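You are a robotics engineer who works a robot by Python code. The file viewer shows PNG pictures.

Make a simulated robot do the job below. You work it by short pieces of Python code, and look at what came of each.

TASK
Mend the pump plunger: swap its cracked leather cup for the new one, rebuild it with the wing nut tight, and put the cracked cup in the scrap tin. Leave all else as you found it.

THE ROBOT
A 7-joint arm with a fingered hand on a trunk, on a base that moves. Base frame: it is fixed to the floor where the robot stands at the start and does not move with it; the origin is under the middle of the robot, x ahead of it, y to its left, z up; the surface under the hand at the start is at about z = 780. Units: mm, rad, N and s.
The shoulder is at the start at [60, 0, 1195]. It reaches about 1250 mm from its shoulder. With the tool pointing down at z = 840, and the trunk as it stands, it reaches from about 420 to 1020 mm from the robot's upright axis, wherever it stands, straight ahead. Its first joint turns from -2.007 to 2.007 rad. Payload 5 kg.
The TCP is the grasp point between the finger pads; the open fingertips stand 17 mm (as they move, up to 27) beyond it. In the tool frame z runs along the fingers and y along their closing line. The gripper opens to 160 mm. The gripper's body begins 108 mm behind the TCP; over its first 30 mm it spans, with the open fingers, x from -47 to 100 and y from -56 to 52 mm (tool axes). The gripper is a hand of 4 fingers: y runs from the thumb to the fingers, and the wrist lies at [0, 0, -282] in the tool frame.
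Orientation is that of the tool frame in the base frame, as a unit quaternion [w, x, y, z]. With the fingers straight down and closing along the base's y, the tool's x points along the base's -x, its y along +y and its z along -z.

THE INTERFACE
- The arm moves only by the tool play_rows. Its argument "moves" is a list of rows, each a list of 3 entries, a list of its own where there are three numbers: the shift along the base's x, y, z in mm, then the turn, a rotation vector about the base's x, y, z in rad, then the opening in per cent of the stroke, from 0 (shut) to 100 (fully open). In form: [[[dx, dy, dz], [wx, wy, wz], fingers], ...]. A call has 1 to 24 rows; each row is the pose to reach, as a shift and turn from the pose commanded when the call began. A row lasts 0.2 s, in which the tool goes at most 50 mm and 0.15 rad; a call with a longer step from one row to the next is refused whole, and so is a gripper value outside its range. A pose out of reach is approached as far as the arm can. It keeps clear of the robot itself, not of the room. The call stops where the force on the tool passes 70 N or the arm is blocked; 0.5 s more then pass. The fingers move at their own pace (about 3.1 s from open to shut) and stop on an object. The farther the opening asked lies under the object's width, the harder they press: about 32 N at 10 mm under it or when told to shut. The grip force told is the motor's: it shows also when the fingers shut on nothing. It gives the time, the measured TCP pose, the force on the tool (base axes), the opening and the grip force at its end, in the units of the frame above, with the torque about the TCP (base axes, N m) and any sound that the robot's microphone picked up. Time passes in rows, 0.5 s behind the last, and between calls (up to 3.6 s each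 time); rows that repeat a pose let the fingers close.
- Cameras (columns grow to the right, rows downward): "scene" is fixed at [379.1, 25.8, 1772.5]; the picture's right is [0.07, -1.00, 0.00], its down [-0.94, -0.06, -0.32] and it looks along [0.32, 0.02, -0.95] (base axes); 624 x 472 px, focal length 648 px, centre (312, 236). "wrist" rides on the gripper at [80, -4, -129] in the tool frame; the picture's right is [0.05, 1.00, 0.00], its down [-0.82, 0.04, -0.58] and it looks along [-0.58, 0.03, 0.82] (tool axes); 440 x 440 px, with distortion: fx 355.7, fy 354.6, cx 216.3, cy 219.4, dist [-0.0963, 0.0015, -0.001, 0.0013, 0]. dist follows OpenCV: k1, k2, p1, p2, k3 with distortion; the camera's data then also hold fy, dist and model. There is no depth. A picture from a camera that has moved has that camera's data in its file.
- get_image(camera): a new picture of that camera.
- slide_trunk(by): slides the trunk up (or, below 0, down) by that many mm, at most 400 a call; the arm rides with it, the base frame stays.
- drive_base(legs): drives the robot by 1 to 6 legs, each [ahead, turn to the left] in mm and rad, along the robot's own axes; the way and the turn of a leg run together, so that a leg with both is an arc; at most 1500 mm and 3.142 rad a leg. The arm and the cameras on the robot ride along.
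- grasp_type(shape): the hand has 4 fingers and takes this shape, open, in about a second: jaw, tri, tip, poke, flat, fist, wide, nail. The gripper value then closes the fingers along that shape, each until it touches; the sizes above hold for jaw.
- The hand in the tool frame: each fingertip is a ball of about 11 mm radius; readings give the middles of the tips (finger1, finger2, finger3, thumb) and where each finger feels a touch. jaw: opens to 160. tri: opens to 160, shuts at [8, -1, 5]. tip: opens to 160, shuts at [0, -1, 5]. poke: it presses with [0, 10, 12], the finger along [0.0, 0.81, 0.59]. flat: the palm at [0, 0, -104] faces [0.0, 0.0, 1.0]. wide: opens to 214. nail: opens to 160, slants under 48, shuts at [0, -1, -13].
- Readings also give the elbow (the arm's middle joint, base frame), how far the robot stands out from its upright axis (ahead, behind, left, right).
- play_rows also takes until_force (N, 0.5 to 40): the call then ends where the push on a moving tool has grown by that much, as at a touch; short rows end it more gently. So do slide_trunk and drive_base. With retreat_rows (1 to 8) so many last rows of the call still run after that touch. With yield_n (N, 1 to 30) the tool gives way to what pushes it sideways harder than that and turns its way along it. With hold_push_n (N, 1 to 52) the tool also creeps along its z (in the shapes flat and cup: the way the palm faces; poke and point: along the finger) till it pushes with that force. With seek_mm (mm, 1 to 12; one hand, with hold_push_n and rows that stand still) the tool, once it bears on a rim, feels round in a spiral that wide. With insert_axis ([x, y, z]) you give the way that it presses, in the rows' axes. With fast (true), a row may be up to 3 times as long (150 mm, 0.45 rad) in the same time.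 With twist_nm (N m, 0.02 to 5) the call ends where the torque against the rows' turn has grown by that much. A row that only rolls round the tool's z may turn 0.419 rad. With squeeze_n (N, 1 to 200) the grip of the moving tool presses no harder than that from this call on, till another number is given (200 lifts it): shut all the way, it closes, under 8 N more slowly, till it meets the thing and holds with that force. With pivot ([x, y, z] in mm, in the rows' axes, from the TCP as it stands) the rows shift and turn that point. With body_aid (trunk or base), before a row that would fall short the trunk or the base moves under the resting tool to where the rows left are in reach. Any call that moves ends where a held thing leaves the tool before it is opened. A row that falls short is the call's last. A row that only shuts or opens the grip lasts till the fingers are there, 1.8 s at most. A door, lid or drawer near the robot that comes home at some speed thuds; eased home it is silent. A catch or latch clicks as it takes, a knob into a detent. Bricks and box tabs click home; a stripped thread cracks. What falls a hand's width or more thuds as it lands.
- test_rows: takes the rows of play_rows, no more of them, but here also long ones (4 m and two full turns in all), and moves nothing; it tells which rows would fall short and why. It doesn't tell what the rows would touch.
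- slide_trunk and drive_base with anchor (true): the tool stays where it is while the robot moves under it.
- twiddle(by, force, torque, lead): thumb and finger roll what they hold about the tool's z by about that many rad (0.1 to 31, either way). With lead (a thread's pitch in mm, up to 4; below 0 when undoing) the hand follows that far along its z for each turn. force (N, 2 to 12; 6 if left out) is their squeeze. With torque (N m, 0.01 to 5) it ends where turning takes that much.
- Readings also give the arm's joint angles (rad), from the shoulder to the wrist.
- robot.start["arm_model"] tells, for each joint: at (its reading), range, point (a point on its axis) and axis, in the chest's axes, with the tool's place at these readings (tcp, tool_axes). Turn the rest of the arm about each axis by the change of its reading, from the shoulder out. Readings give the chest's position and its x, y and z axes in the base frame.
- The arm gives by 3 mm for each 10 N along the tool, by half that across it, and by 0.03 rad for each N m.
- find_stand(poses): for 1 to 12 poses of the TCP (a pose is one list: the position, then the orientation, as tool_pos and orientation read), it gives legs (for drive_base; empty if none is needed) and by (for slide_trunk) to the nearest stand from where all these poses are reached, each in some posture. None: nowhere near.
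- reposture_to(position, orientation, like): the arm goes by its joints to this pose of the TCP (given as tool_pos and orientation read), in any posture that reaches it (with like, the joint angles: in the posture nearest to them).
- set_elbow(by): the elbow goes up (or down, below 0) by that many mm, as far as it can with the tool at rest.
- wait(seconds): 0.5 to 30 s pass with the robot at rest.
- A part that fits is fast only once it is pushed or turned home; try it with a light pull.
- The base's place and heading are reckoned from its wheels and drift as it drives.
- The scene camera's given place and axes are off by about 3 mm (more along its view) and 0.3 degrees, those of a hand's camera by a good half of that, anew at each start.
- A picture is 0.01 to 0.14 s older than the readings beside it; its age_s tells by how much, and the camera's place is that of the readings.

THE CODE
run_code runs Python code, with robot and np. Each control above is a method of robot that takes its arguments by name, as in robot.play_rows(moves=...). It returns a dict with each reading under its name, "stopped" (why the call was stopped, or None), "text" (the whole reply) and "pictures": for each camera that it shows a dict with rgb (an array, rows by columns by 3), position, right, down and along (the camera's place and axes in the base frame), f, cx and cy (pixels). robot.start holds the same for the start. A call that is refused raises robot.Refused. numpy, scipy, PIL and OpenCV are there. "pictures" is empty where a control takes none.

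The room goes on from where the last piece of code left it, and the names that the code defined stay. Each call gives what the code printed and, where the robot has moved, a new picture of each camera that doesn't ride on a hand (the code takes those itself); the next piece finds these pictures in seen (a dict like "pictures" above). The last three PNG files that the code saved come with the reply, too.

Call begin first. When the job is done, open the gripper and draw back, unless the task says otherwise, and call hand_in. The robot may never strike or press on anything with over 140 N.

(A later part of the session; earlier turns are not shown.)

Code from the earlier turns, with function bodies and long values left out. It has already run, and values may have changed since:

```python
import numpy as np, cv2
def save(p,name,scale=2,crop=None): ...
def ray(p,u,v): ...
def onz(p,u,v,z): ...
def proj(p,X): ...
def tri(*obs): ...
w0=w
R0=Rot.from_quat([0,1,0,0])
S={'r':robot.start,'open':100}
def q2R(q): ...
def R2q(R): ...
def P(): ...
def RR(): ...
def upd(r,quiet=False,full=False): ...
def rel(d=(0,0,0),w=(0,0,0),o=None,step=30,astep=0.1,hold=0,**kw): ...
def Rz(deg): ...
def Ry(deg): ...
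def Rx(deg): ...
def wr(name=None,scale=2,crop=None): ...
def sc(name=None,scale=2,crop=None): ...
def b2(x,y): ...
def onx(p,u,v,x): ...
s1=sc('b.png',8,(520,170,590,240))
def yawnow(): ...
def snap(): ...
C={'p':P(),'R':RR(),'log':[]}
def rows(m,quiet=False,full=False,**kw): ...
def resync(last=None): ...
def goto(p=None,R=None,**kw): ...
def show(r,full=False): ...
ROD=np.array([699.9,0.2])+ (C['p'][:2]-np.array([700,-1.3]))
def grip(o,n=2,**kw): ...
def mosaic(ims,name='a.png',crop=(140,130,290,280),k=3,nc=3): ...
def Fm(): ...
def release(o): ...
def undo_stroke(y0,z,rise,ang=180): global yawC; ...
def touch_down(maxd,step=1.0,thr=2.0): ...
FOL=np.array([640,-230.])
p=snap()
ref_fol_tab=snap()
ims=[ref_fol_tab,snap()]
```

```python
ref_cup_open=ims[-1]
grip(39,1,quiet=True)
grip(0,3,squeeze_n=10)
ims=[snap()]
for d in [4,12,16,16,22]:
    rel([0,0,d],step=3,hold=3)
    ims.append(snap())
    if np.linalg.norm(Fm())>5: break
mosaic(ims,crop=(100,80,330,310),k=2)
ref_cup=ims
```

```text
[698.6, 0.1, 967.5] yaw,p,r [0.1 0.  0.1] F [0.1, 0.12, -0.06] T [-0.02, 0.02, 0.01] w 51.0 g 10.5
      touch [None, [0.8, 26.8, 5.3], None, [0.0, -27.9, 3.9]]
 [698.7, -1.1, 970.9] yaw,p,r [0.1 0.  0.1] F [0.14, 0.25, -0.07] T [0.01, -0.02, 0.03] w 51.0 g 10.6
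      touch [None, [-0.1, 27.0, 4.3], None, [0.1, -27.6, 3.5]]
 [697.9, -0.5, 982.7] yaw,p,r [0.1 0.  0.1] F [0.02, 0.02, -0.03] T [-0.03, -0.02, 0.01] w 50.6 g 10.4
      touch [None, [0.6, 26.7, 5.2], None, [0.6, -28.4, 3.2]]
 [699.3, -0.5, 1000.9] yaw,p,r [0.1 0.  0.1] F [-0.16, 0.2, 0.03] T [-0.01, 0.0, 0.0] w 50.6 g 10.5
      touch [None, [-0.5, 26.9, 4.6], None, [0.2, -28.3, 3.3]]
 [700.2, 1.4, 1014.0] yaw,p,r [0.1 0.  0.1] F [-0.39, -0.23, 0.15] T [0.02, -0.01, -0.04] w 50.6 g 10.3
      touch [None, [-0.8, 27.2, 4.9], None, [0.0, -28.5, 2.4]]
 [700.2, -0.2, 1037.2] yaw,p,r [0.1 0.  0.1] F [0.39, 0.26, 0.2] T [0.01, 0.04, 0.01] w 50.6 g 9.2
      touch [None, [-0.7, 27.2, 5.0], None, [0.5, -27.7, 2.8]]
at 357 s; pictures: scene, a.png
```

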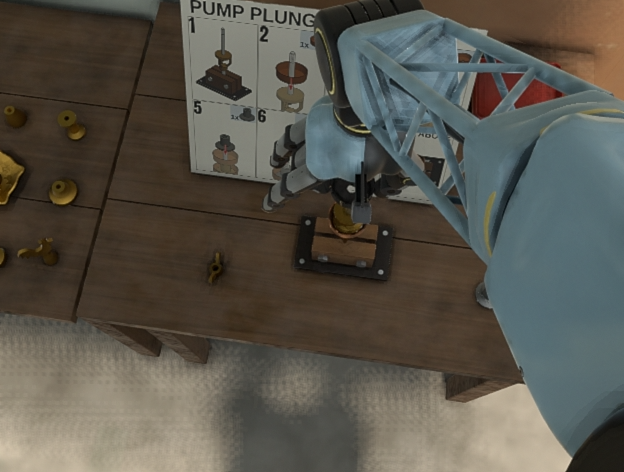

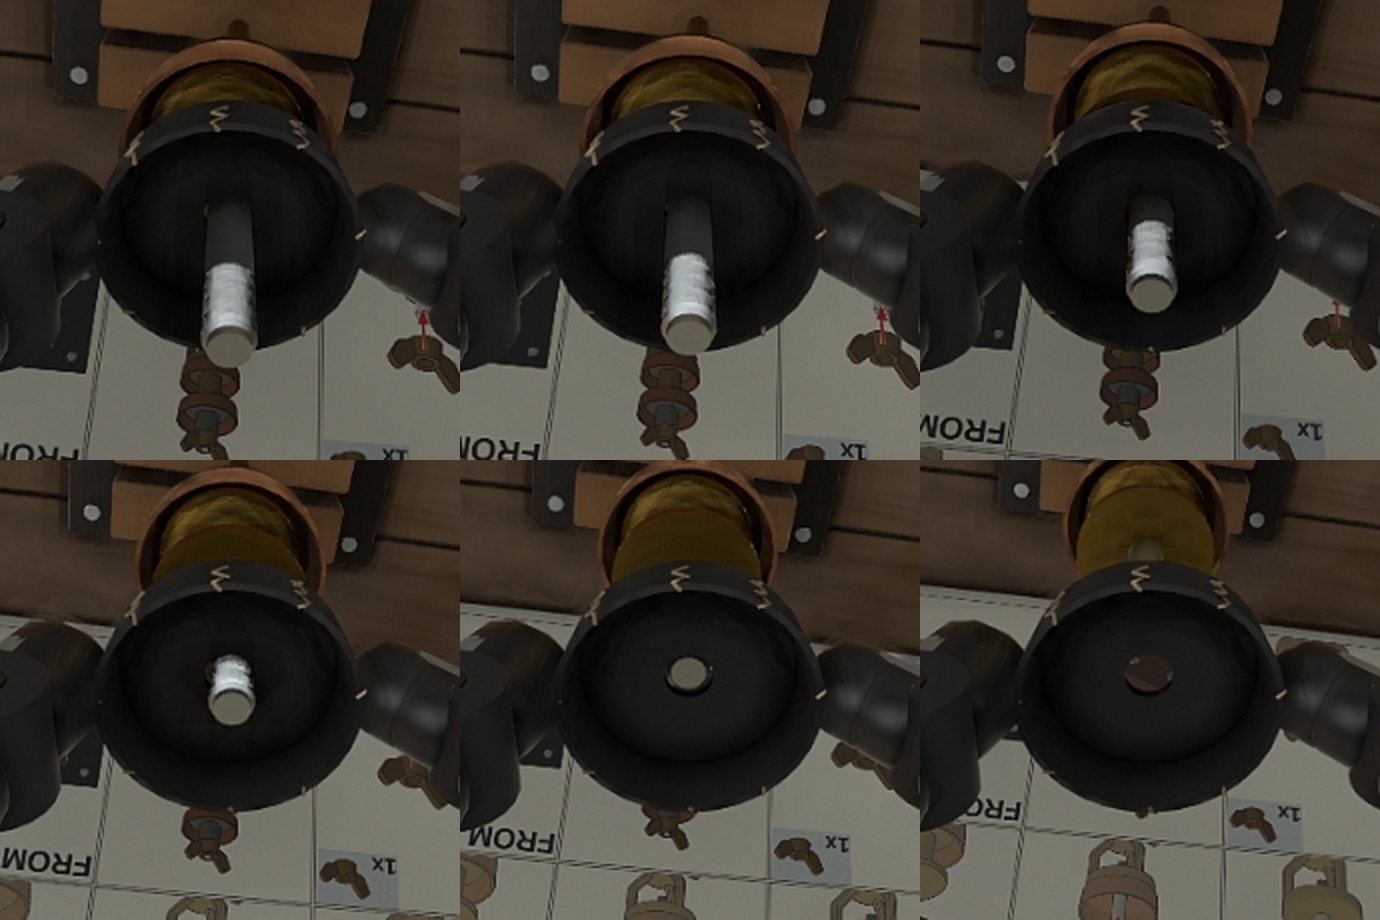

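```python
goto([*ROD,1075],step=10,quiet=True)
save(s1,'a.png',7,(455,40,595,150))
save(w0,'b.png',7,(60,225,215,330))
def test(p,R,via=None):
    d=np.array(p,float)-C['p'];w=(R*C['R'].inv()).as_rotvec() if via is None else via
    r=robot.test_rows(moves=[[list(map(float,d)),list(map(float,w)),0.0]])
    print(r['text'])
test([965,-290,830],None,np.array([0,0,np.radians(-260)]))
test([965,-290,830],Rz(75)*R0)
```

```text
every row is in reach
fingertips at the last pose, as now bent (base frame): [[872.0, -336.0, 827.0], [930.0, -296.0, 824.0], [867.0, -277.0, 826.0], [1002.0, -283.0, 826.0]]
every row is in reach
fingertips at the last pose, as now bent (base frame): [[861.0, -293.0, 827.0], [931.0, -281.0, 824.0], [882.0, -236.0, 826.0], [1001.0, -300.0, 826.0]]
at 358 s; pictures: scene, a.png, b.png
```

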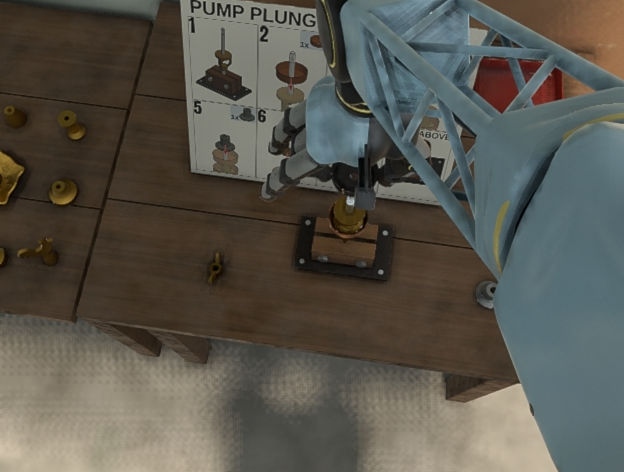

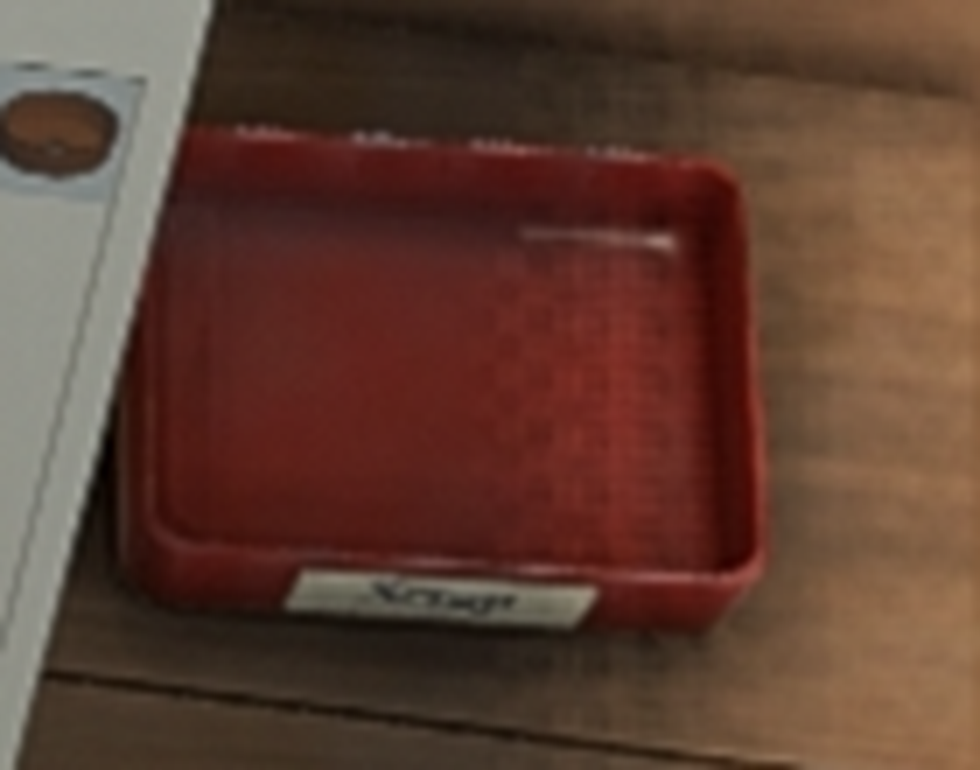

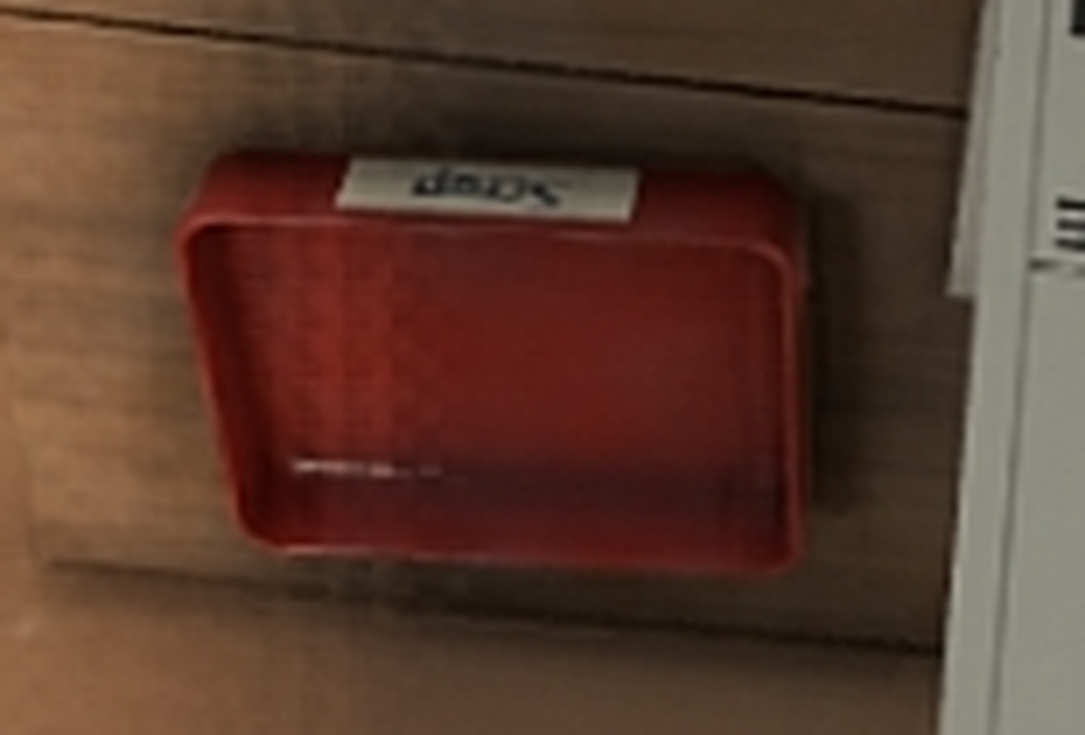

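```python
A=lambda x,y:(s1,455+x/7,40+y/7);B=lambda x,y:(w0,60+x/7,225+y/7)
print(tri(A(752,570),B(190,228)))
print(tri(A(165,535),B(780,255)))
print(tri(A(730,175),B(250,540)))
print('label',tri(A(600,588),B(337,205)),tri(A(302,570),B(630,220)))
print('far left',onz(*B(792,562),812))
print('table far edge',onz(*B(60,560),780),onz(*B(930,650),780))
print('new cup hole',tri((s1,520+265/8,170+302/8),(w0,85.7,172.6)))
```

```text
(array([ 931.91172528, -350.90327234,  821.37488687]), [0.21, 0.21])
(array([ 930.67473967, -212.42353317,  823.21565009]), [0.29, 0.29])
(array([1040.85431454, -352.83131591,  820.95132521]), [0.62, 0.62])
label (array([ 928.31960542, -317.19951732,  814.99526558]), [0.21, 0.21]) (array([ 928.67076025, -247.58533726,  814.93444715]), [0.5, 0.5])
far left [1050.28878864 -213.11558005  812.        ]
table far edge [1101.9300152  -429.92221841  780.        ] [1124.03659712 -177.44639987  780.        ]
new cup hole (array([ 785.28147113, -335.12410826,  801.71838225]), [0.08, 0.08])
at 358 s; pictures: none, as the robot has not moved
```

```python
goto([720,-330,1075],step=25,quiet=True)
goto([800,-330,1000],Rz(75)*R0,step=20,hold=2)
pa=snap();save(pa,'a.png',2)
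goto([950,-310,960],step=20,hold=2)
pb=snap();save(pb,'b.png',2)
print(S['r']['text'])
```

```text
[800.2, -328.7, 999.5] yaw,p,r [74.7  0.1 -0.1] F [0.63, 0.13, -0.48] T [-0.01, 0.02, 0.03] w 50.6 g 9.9
      touch [None, [0.0, 26.7, 5.4], None, [0.1, -28.0, 3.8]]
 [950.5, -309.2, 959.5] yaw,p,r [74.6  0.1 -0.1] F [0.57, -0.52, -0.01] T [-0.04, -0.02, -0.03] w 50.3 g 10.3
      touch [None, [0.3, 26.8, 5.5], None, [-0.1, -28.3, 2.7]]
clock: 367.1
tool_pos: [950.5, -309.2, 959.5]
orientation: [-0.001, -0.606, 0.795, 0.0]
force: [0.1, -0.1, -1.3]
mean force: [0.57, -0.52, -0.01]
ft_torque: [-0.04, -0.02, -0.03]
width: 50.3
grip_force: 10.3
shape: tip
fingertips: [[30.0, 99.5, 2.9], [-0.2, 36.3, 6.1], [-30.4, 94.2, 3.7], [0.1, -37.8, 3.8]]
touch: [-, [0.3, 26.8, 5.5], -, [-0.1, -28.3, 2.7]]
joint angles: [0.522, 1.306, 0.719, 0.592, -0.705, 1.384, -3.011]
elbow: [494.7, -218.9, 1292.8]
joints allow a turn about the tool's z of: [6.283, 0.0]
trunk travel left (down, up): [-550.0, 440.0]
robot x, y, heading: [-1.7, 1.5, -0.002]
stands out: [1038.0, 310.0, 350.0, 417.0]
chest position: [1.5, 0.8, 1197.5]
chest axes: [[1.0, 0.0, -0.0003], [0.0, 1.0, 0.0], [0.0003, 0.0, 1.0]]
at 367 s; pictures: scene, a.png, b.png
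```

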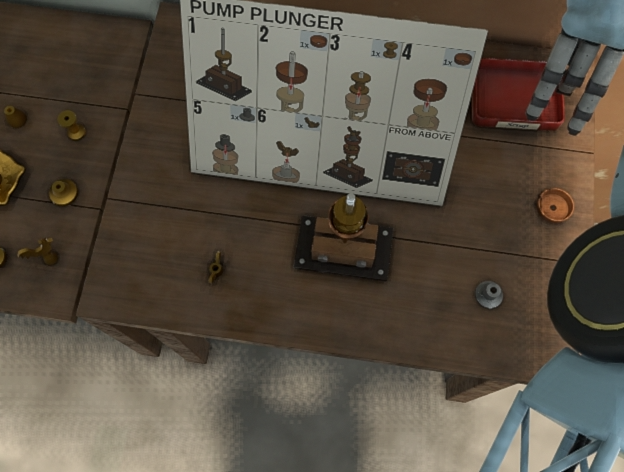

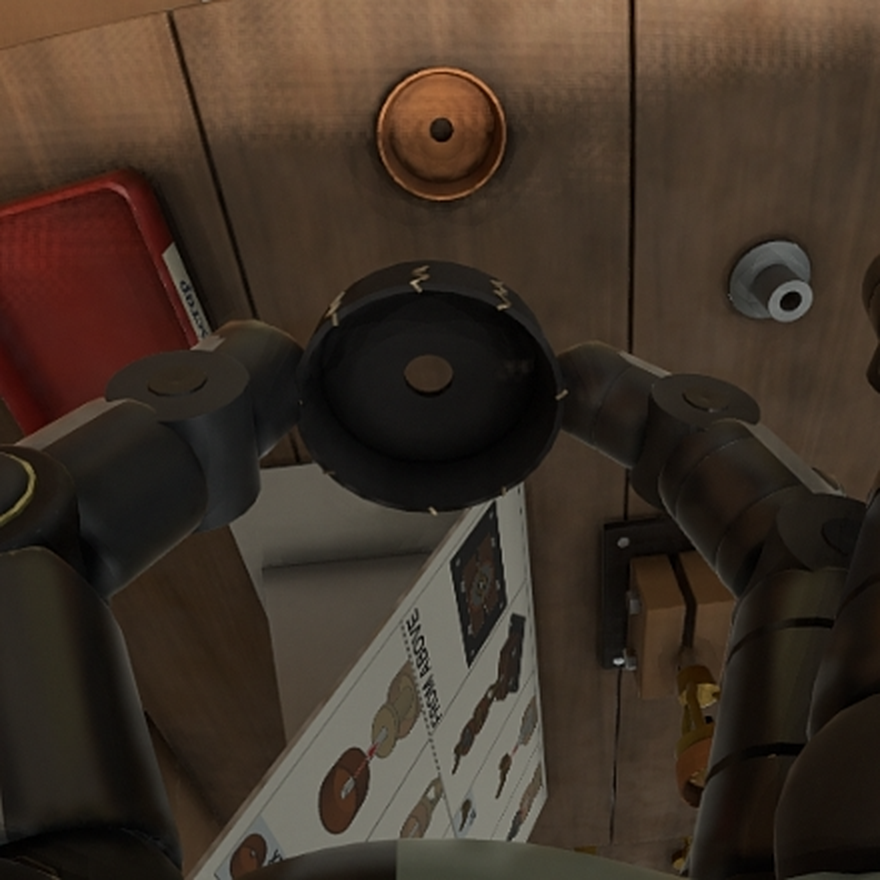

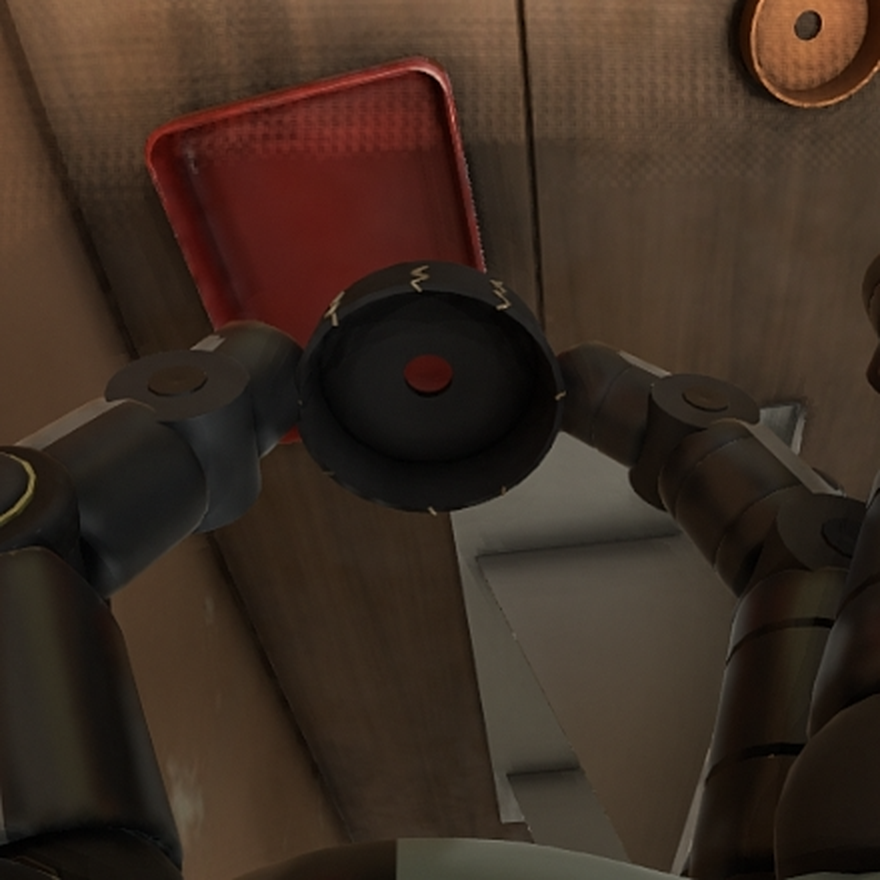

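```python
print('near right',tri((pa,118/2,180/2),(pb,437/2,66/2),B(190,228)))
print('far right',tri((pb,152/2,141/2),B(250,540),A(730,175)))
print('cup hole',tri((pa,441/2,129/2),(pb,807/2,25/2),(w0,85.7,172.6)))
print('cup hole',tri((pa,441/2,129/2),(pb,807/2,25/2)))
for z in (805,810): print([np.round(onz(*o,z)) for o in (B(190,228),B(780,255),B(792,562),B(250,540))])
```

```text
near right (array([ 937.66654623, -356.11219185,  812.77633751]), [1.6, 1.08, 2.5])
far right (array([1046.02994847, -355.60232903,  815.13209387]), [0.71, 1.15, 1.3])
cup hole (array([ 793.20430182, -340.99975329,  787.13050727]), [0.21, 0.32, 0.13])
cup hole (array([ 793.21020085, -341.08839423,  787.31647055]), [0.26, 0.26])
[array([ 947., -358.,  805.]), array([ 947., -214.,  805.]), array([1058., -214.,  805.]), array([1060., -361.,  805.])]
[array([ 942., -356.,  810.]), array([ 943., -214.,  810.]), array([1053., -213.,  810.]), array([1054., -358.,  810.])]
at 367 s; pictures: none, as the robot has not moved
```

```python
test([990,-288,900],Rz(57)*R0);test([990,-288,805],Rz(57)*R0)
goto([950,-310,900],Rz(57)*R0,step=20,hold=1)
goto([990,-288,850],step=15,hold=3)
pa=snap();save(pa,'a.png',2)
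print(S['r']['joint angles'],S['r']['robot x, y, heading'])
```

```text
would fall short: row 1 (row 1: the arm is stretched; short by 22.0 mm and 0.087 rad; no clear posture reaches the last pose from here; it does with the base 100.0 mm ahead and 0.0 to the left; it does with the tool turned by [-0.279, -0.436, 0.0] rad about the base axes; with body_aid the robot looks for a place from which the rows are in reach)
fingertips at the last pose, as now bent (base frame): [[890.0, -259.0, 897.0], [960.0, -269.0, 894.0], [927.0, -211.0, 896.0], [1021.0, -309.0, 896.0]]
would fall short: row 1 (row 1: the arm is stretched; short by 51.0 mm and 0.087 rad; no clear posture reaches the last pose from here; it does with the base 100.0 mm ahead and 0.0 to the left; it does with the tool turned by [-0.279, -0.436, 0.0] rad about the base axes; with body_aid the robot looks for a place from which the rows are in reach)
fingertips at the last pose, as now bent (base frame): [[890.0, -259.0, 802.0], [960.0, -269.0, 799.0], [927.0, -211.0, 801.0], [1021.0, -309.0, 801.0]]
 [949.7, -310.7, 899.8] yaw,p,r [57.2  0.3  0.1] F [0.9, 0.2, 0.0] T [0.02, -0.01, -0.01] w 50.3 g 10.8
      touch [None, [-0.1, 27.0, 5.3], None, [0.3, -27.8, 2.7]]
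 [975.4, -295.9, 865.3] yaw,p,r [56.7  0.1 -0.1] F [-0.1, 0.2, -0.1] T [0.02, -0.02, -0.02] w 50.3 g 9.6
      touch [None, [0.5, 27.1, 4.9], None, [0.7, -27.4, 2.9]]
      out of reach, approached as far as the arm can row 4 (row 4: the arm is stretched; short by 8.0 mm and 0.0 rad)
[0.36, 1.546, 0.581, 0.183, -0.586, 1.443, -2.82] [-1.7, 1.5, -0.002]
at 370 s; pictures: scene, a.png
```

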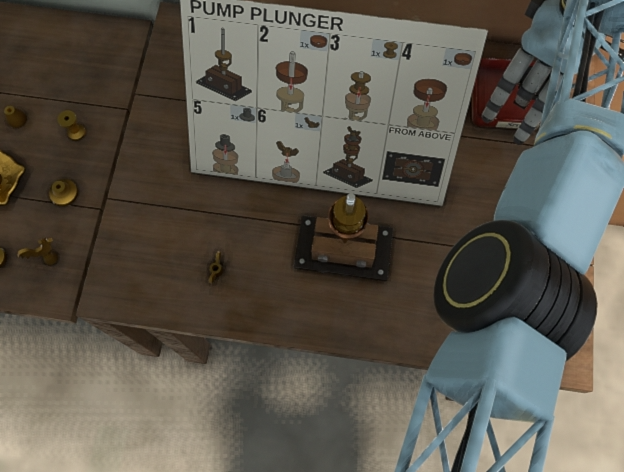

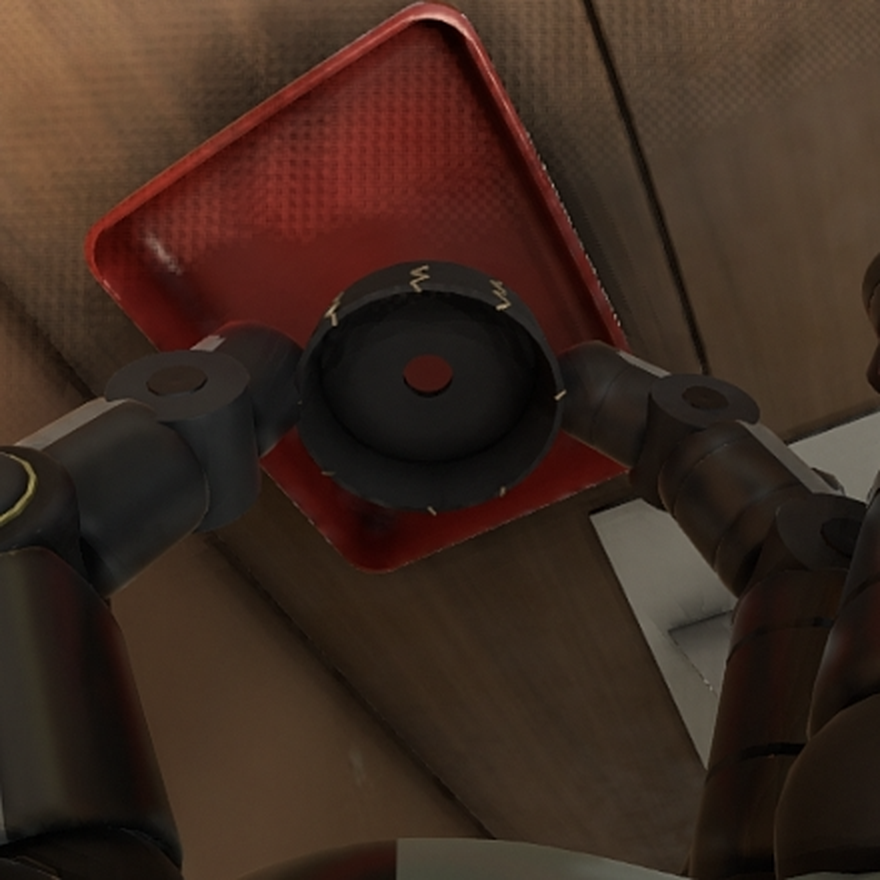

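```python
goto([905,-305,890],Rz(57)*R0,step=20,hold=1)
r=upd(robot.drive_base(legs=[[70,0]]))
print(r['robot x, y, heading'])
C['p']=P();C['R']=RR();C['log']=[]
goto([990,-288,850],Rz(57)*R0,step=12,hold=3)
pa=snap();save(pa,'a.png',2)
```

```text
[904.7, -303.0, 890.1] yaw,p,r [56.9  0.1 -0.1] F [-0.3, -1.2, -0.5] T [0.05, 0.01, -0.02] w 50.3 g 9.9
      touch [None, [0.7, 26.8, 5.6], None, [0.5, -28.4, 2.9]]
 [975.1, -305.2, 889.4] yaw,p,r [56.9  0.1 -0.1] F [1.2, 0.8, 0.3] T [0.02, 0.03, 0.02] w 50.3 g 10.1
      touch [None, [1.0, 27.3, 5.1], None, [0.4, -28.2, 3.6]]
[68.4, 2.6, 0.002]
 [989.6, -287.3, 851.2] yaw,p,r [56.9  0.1 -0.1] F [-0.01, 0.05, -0.14] T [0.03, -0.03, 0.02] w 50.3 g 9.9
      touch [None, [-0.1, 27.0, 4.6], None, [-1.0, -28.7, 3.7]]
at 376 s; pictures: scene, a.png
```

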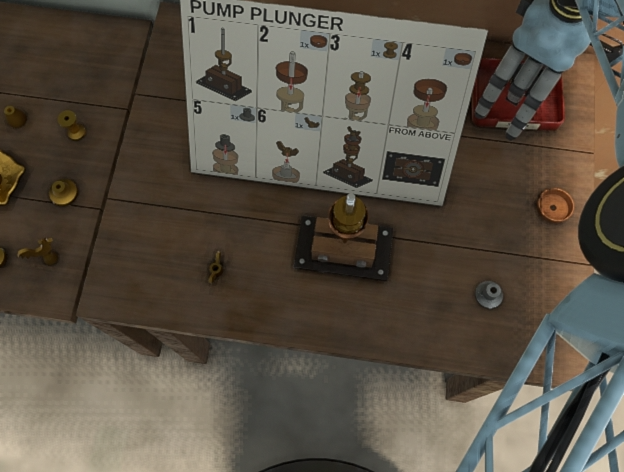

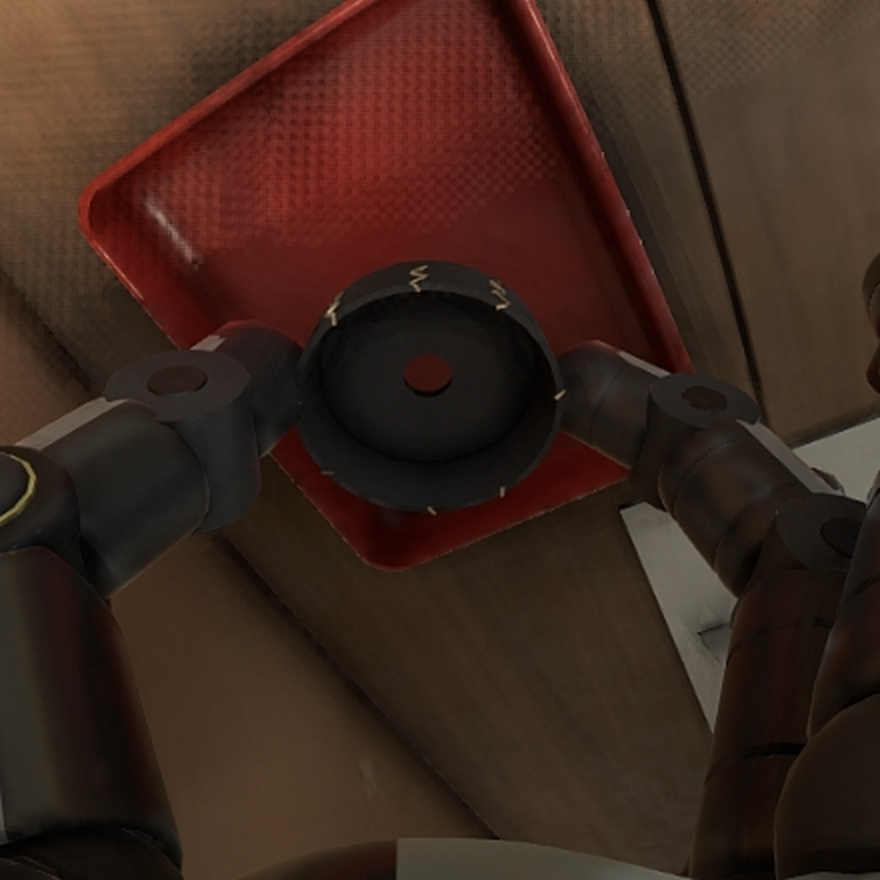

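```python
print([np.round(onz(pa,u/2,v/2,813)) for u,v in ((82,205),(392,568))])
goto([991,-286,830],Rz(52)*R0,step=6,hold=3)
touch_down(32,step=2,thr=1.0)
show(S['r'])
pa=snap();save(pa,'a.png',2)
```

```text
[array([1048., -358.,  813.]), array([1048., -217.,  813.])]
 [992.4, -283.8, 831.8] yaw,p,r [52.2  0.3  0.3] F [0.0, 0.1, -0.07] T [0.02, 0.02, 0.01] w 50.3 g 9.6
      touch [None, [-0.3, 27.2, 4.8], None, [0.1, -28.0, 2.7]]
   z 828.0 829.0 [-0.2  0.2 -0.1]
   z 826.0 828.0 [ 0.1  0.  -0.1]
   z 824.0 824.9 [ 0.4  0.2 -0.6]
   z 822.0 823.1 [-0.2 -0.2 -0.4]
   z 820.0 821.7 [-0.1  0.1  0.2]
   z 818.0 820.6 [0.2 0.6 1.3]
 [992.2, -285.1, 820.6] yaw,p,r [52.2  0.4  0.3] F [0.2, 0.63, 1.27] T [0.11, 0.08, -0.04] w 50.3 g 9.4
      touch [None, [-0.3, 27.4, 4.7], [-26.0, 90.8, 11.2], [0.7, -28.7, 3.8]]
at 383 s; pictures: scene, a.png
```

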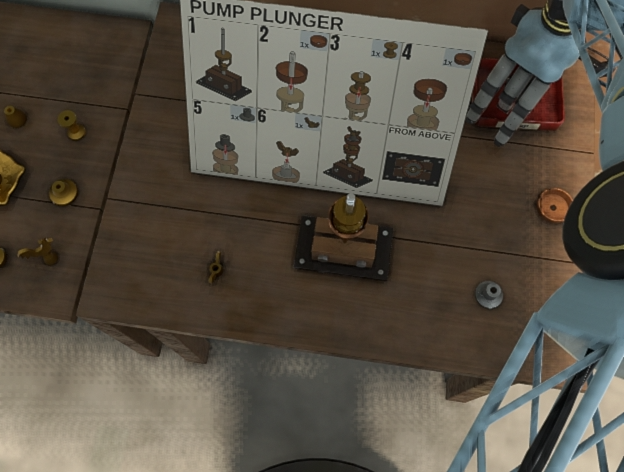

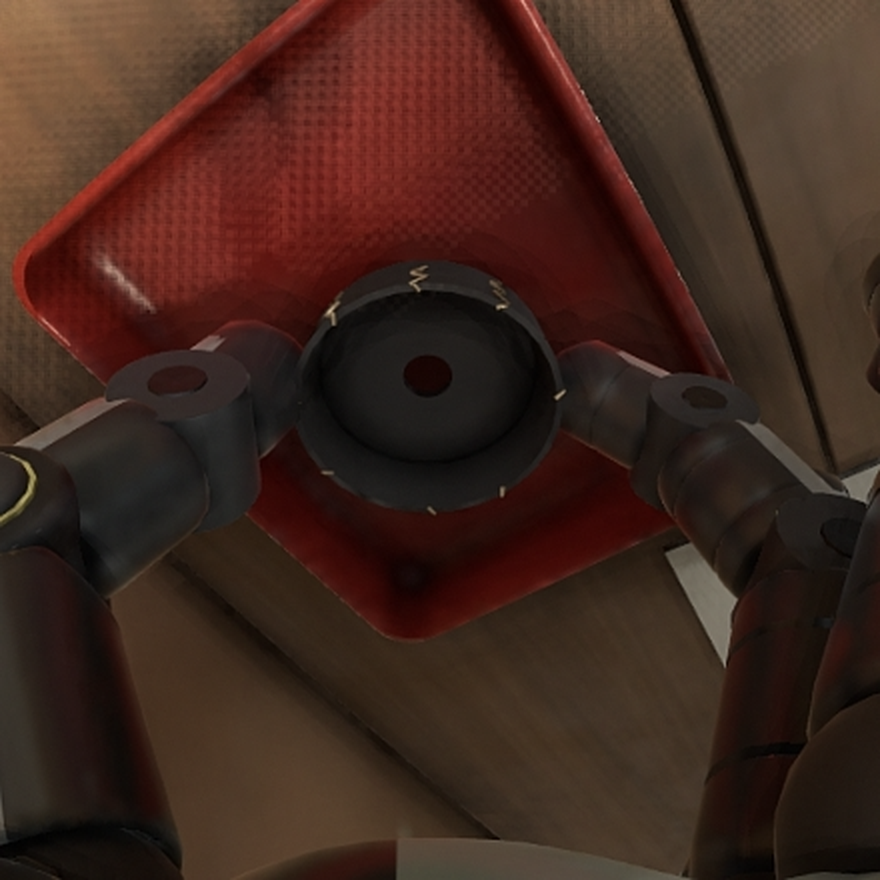

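```python
rel([0,0,2],hold=2)
grip(0,2,squeeze_n=2)
grip(38,3)
ims=[snap()]
rel([0,0,60],step=10,hold=2)
ims.append(snap())
goto([900,-320,920],step=20,hold=1)
mosaic(ims,crop=(0,0,440,440),k=1.5,nc=2)
```

```text
[990.5, -284.9, 822.6] yaw,p,r [52.1  0.3  0. ] F [-0.09, 0.19, 0.03] T [0.0, 0.03, 0.0] w 50.3 g 9.7
      touch [None, [-0.4, 26.6, 4.8], [-25.4, 90.7, 11.8], [-0.8, -27.8, 3.3]]
 [990.6, -284.9, 822.6] yaw,p,r [52.2  0.3  0. ] F [-0.14, 0.23, 0.14] T [0.02, 0.02, -0.02] w 51.0 g 2.4
      touch [None, [0.1, 27.7, 5.3], None, [0.1, -27.7, 2.9]]
 [990.7, -284.9, 822.7] yaw,p,r [52.2  0.3  0. ] F [0.08, -0.01, -0.01] T [-0.02, 0.02, 0.02] w 59.2 g 0.1
 [992.5, -284.1, 882.1] yaw,p,r [52.2  0.3  0. ] F [-0.59, 0.02, -0.16] T [-0.03, 0.03, 0.0] w 59.2 g 0.1
 [900.5, -318.2, 921.1] yaw,p,r [52.2  0.2  0.1] F [0.7, -0.1, 0.6] T [-0.01, 0.0, 0.0] w 59.6 g 0.1
at 389 s; pictures: scene, a.png
```

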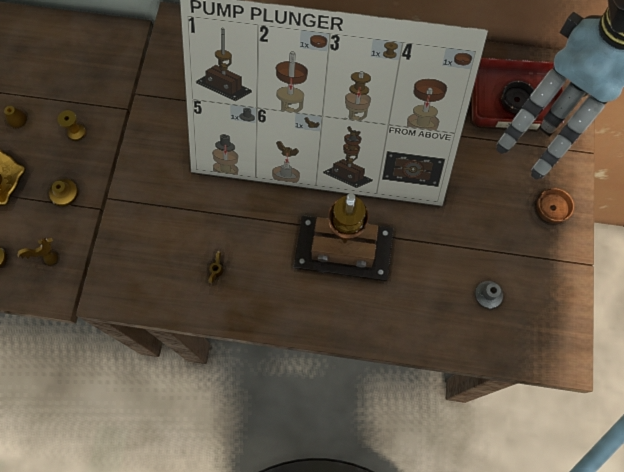

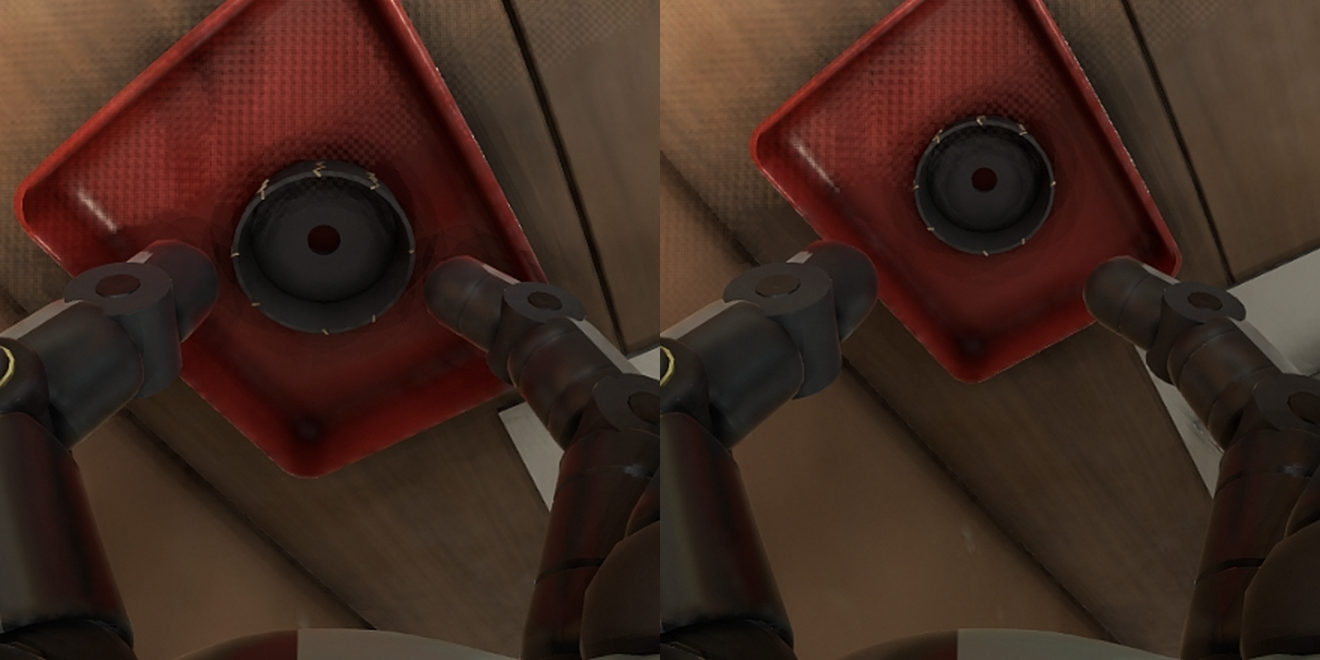

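```python
goto([793,-341,900],Rz(25)*R0,o=48,step=20,quiet=True)
goto([793,-341,835],R0,step=15,hold=3)
pa=snap();save(pa,'a.png',5,(130,70,300,240))
def vcam(p):
    # camera pose from the tracked commanded pose instead of the noisy reading
    Rm=q2R(p['q']);q=dict(p)
    Rc=C['R']*Rm.inv()
    q['position']=C['p']+Rc.apply(np.array(p['position'])-p['tp'])
    for k in('right','down','along'): q[k]=Rc.apply(p[k])
    return q
pa=vcam(pa)
print(proj(pa,[[793,-341,784],[793,-341,800]]))
```

```text
[793.5, -341.2, 836.9] yaw,p,r [0.1 0.1 0.2] F [0.26, -0.29, -0.26] T [0.0, -0.02, 0.01] w 75.4 g 0.1
[[216.68022482 150.55696645]
 [216.64750322 163.58446212]]
at 393 s; pictures: scene, a.png
```

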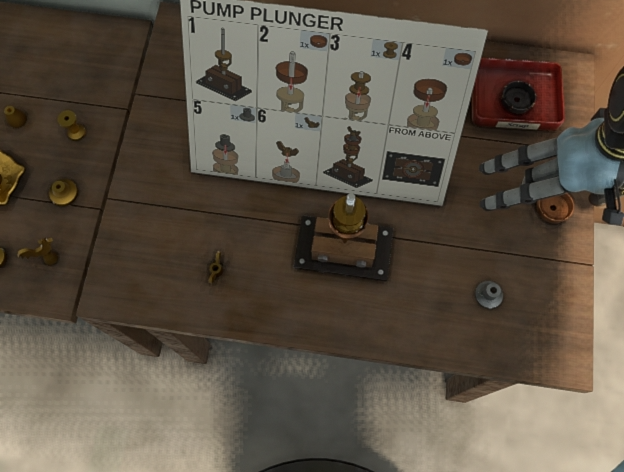

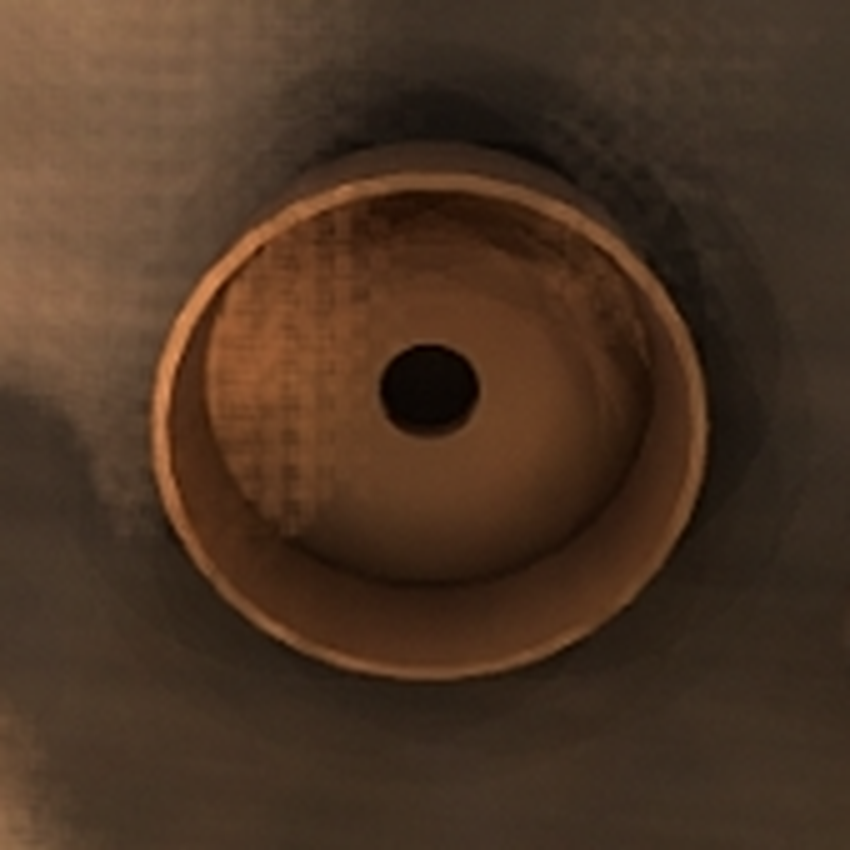

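```python
resync()
pa=vcam(snap())
X=onz(pa,216.0+1.1,148.4,783.5);print(X)
goto([X[0],X[1],806],R0,step=6,hold=3)
touch_down(7,thr=0.8)
show(S['r'])
pa=snap();save(pa,'a.png',4,(100,80,330,310))
```

```text
resync n 15 [0.25 1.03 1.75] [0.11 0.2  0.19] sd [0.83 0.85 0.66] [0.12 0.11 0.11]
[ 792.76546768 -339.64217358  783.5       ]
 [792.8, -338.8, 807.6] yaw,p,r [0.2 0.1 0.2] F [0.24, 0.22, -0.07] T [-0.02, 0.0, 0.01] w 75.4 g 0.1
   z 805.0 806.6 [-0.3  0.1 -0.1]
   z 804.0 805.0 [-0.2 -0.4 -0.1]
   z 803.0 803.3 [0.2 0.3 0.5]
   z 802.0 802.3 [-0.2  0.   0.4]
   z 801.0 801.2 [-0.1  0.   0.3]
   z 800.0 799.8 [0.1 0.2 0.1]
   z 799.0 799.1 [0.2 0.3 0. ]
 [792.0, -340.1, 799.1] yaw,p,r [0.2 0.1 0.2] F [0.24, 0.3, 0.04] T [-0.02, 0.0, 0.0] w 75.5 g 0.0
at 401 s; pictures: scene, a.png
```

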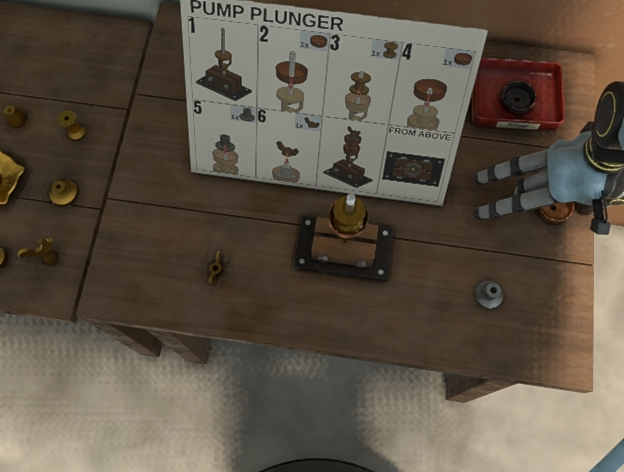

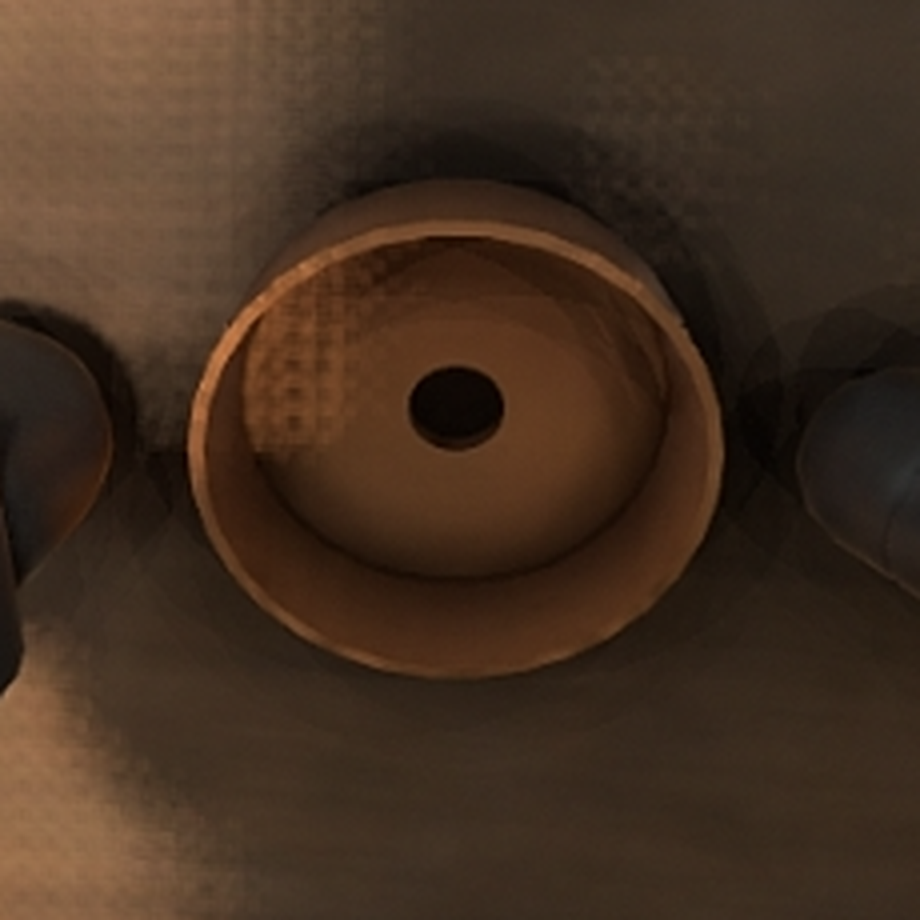

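```python
rel([-0.7,0,0],hold=1,quiet=True)
grip(39,1,quiet=True)
grip(0,3,squeeze_n=10)
ims=[snap()]
rel([0,0,25],step=5,hold=2);ims.append(snap())
goto([780,-341,1060],step=25,quiet=True)
goto([700,-250,1060],step=25,quiet=True)
goto([*ROD,1060],step=25,hold=2);ims.append(snap())
goto([*ROD,1035],step=6,hold=3);ims.append(snap())
mosaic(ims,crop=(130,70,300,260),k=3.5,nc=2)
```

```text
[791.4, -338.8, 798.6] yaw,p,r [0.2 0.1 0.2] F [-0.03, -0.04, 0.28] T [-0.02, 0.01, 0.0] w 50.5 g 9.6
      touch [None, [-0.1, 27.0, 5.3], None, [-0.5, -28.7, 3.0]]
 [792.5, -340.1, 823.2] yaw,p,r [0.2 0.1 0.2] F [0.28, 0.33, 0.19] T [-0.01, -0.01, 0.01] w 50.5 g 10.5
      touch [None, [0.6, 26.4, 5.1], None, [-1.5, -28.5, 2.8]]
 [700.5, 0.2, 1060.3] yaw,p,r [0.  0.  0.1] F [0.18, 0.44, -0.28] T [-0.02, -0.03, -0.02] w 50.5 g 9.6
      touch [None, [0.5, 27.1, 4.7], None, [-1.1, -28.9, 1.8]]
 [700.2, 0.4, 1035.4] yaw,p,r [0.  0.  0.1] F [-0.24, 0.13, -0.29] T [0.02, -0.04, 0.03] w 50.5 g 9.7
      touch [None, [-0.2, 27.8, 4.6], None, [-1.5, -29.0, 2.4]]
at 414 s; pictures: scene, a.png
```

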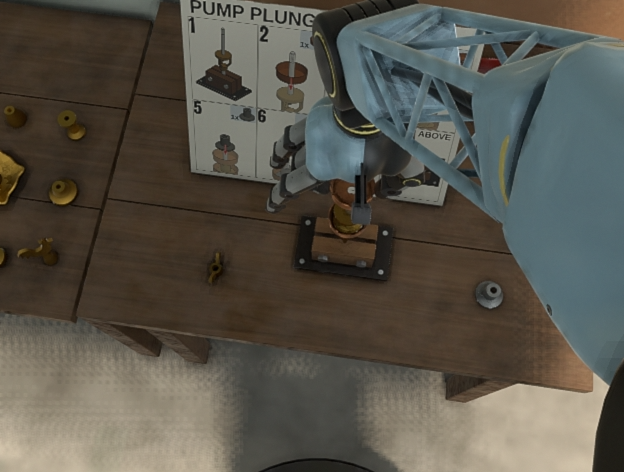

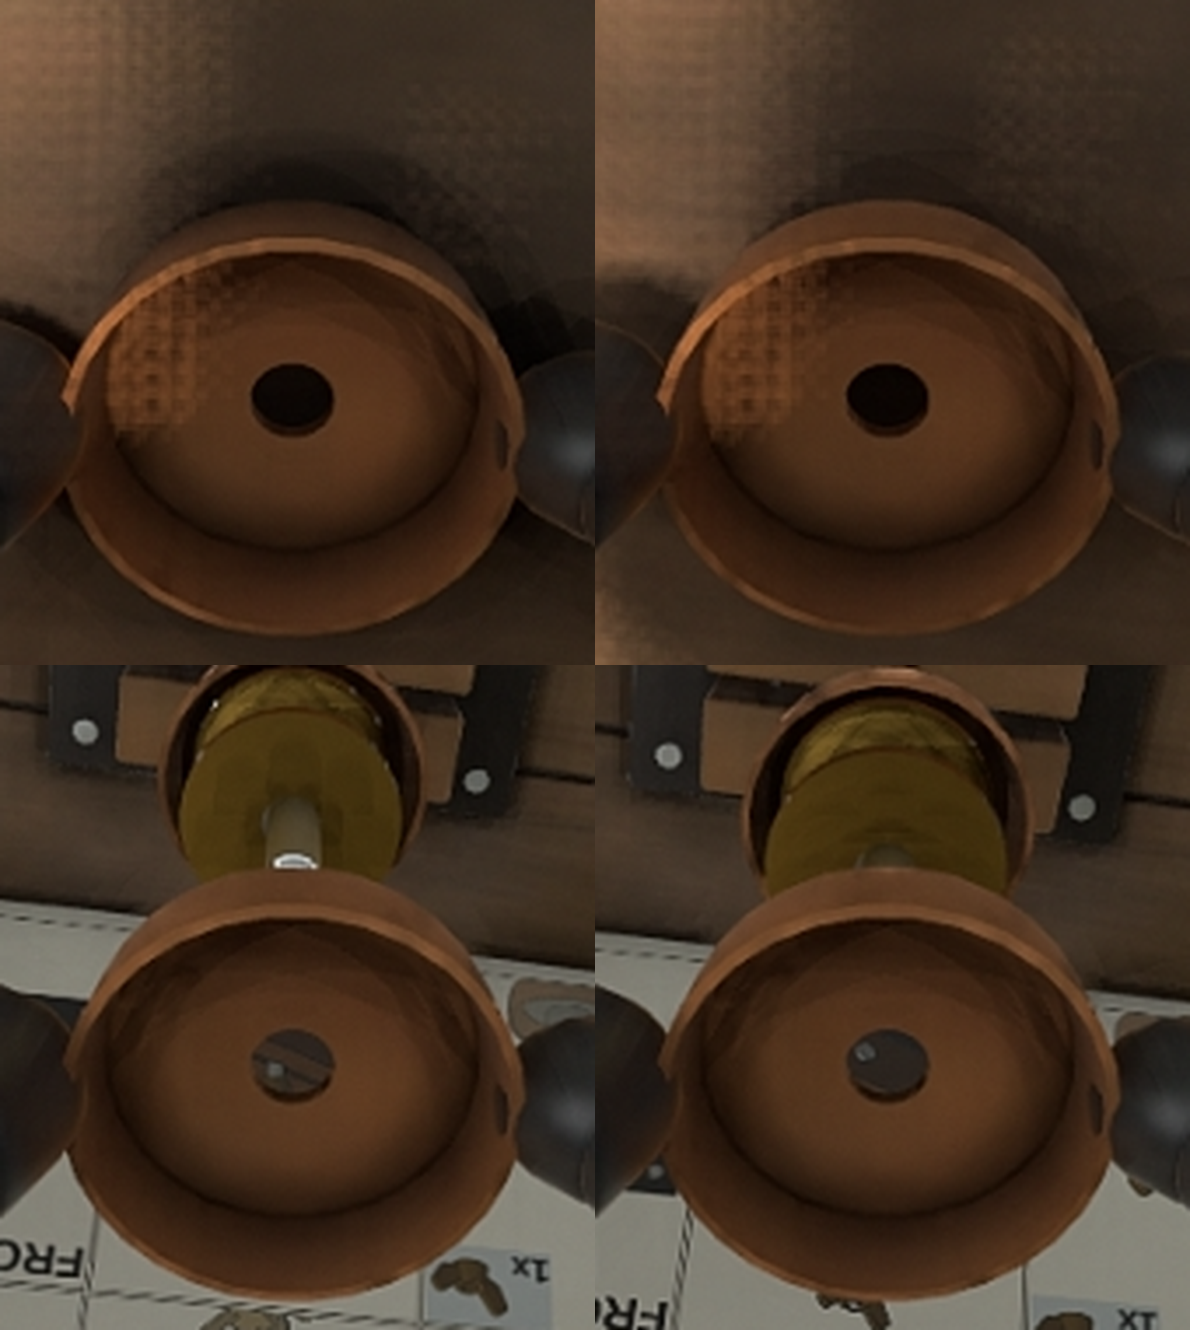

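```python
goto([*ROD,1037],hold=3,quiet=True);a=snap()
goto([*ROD,1024],step=3,hold=3);b=snap()
mosaic([ref_cup[-1],a],'a.png',crop=(130,70,300,230),k=4,nc=2)
mosaic([ref_cup[-2],b],'b.png',crop=(190,160,240,210),k=10,nc=2)
```

```text
[699.8, 0.8, 1025.2] yaw,p,r [-0.1 -0.   0.1] F [-0.5, -0.07, 0.14] T [0.01, 0.01, -0.02] w 50.6 g 10.2
      touch [None, [0.6, 29.0, 5.8], None, [-0.7, -28.3, 3.0]]
at 417 s; pictures: scene, a.png, b.png
```

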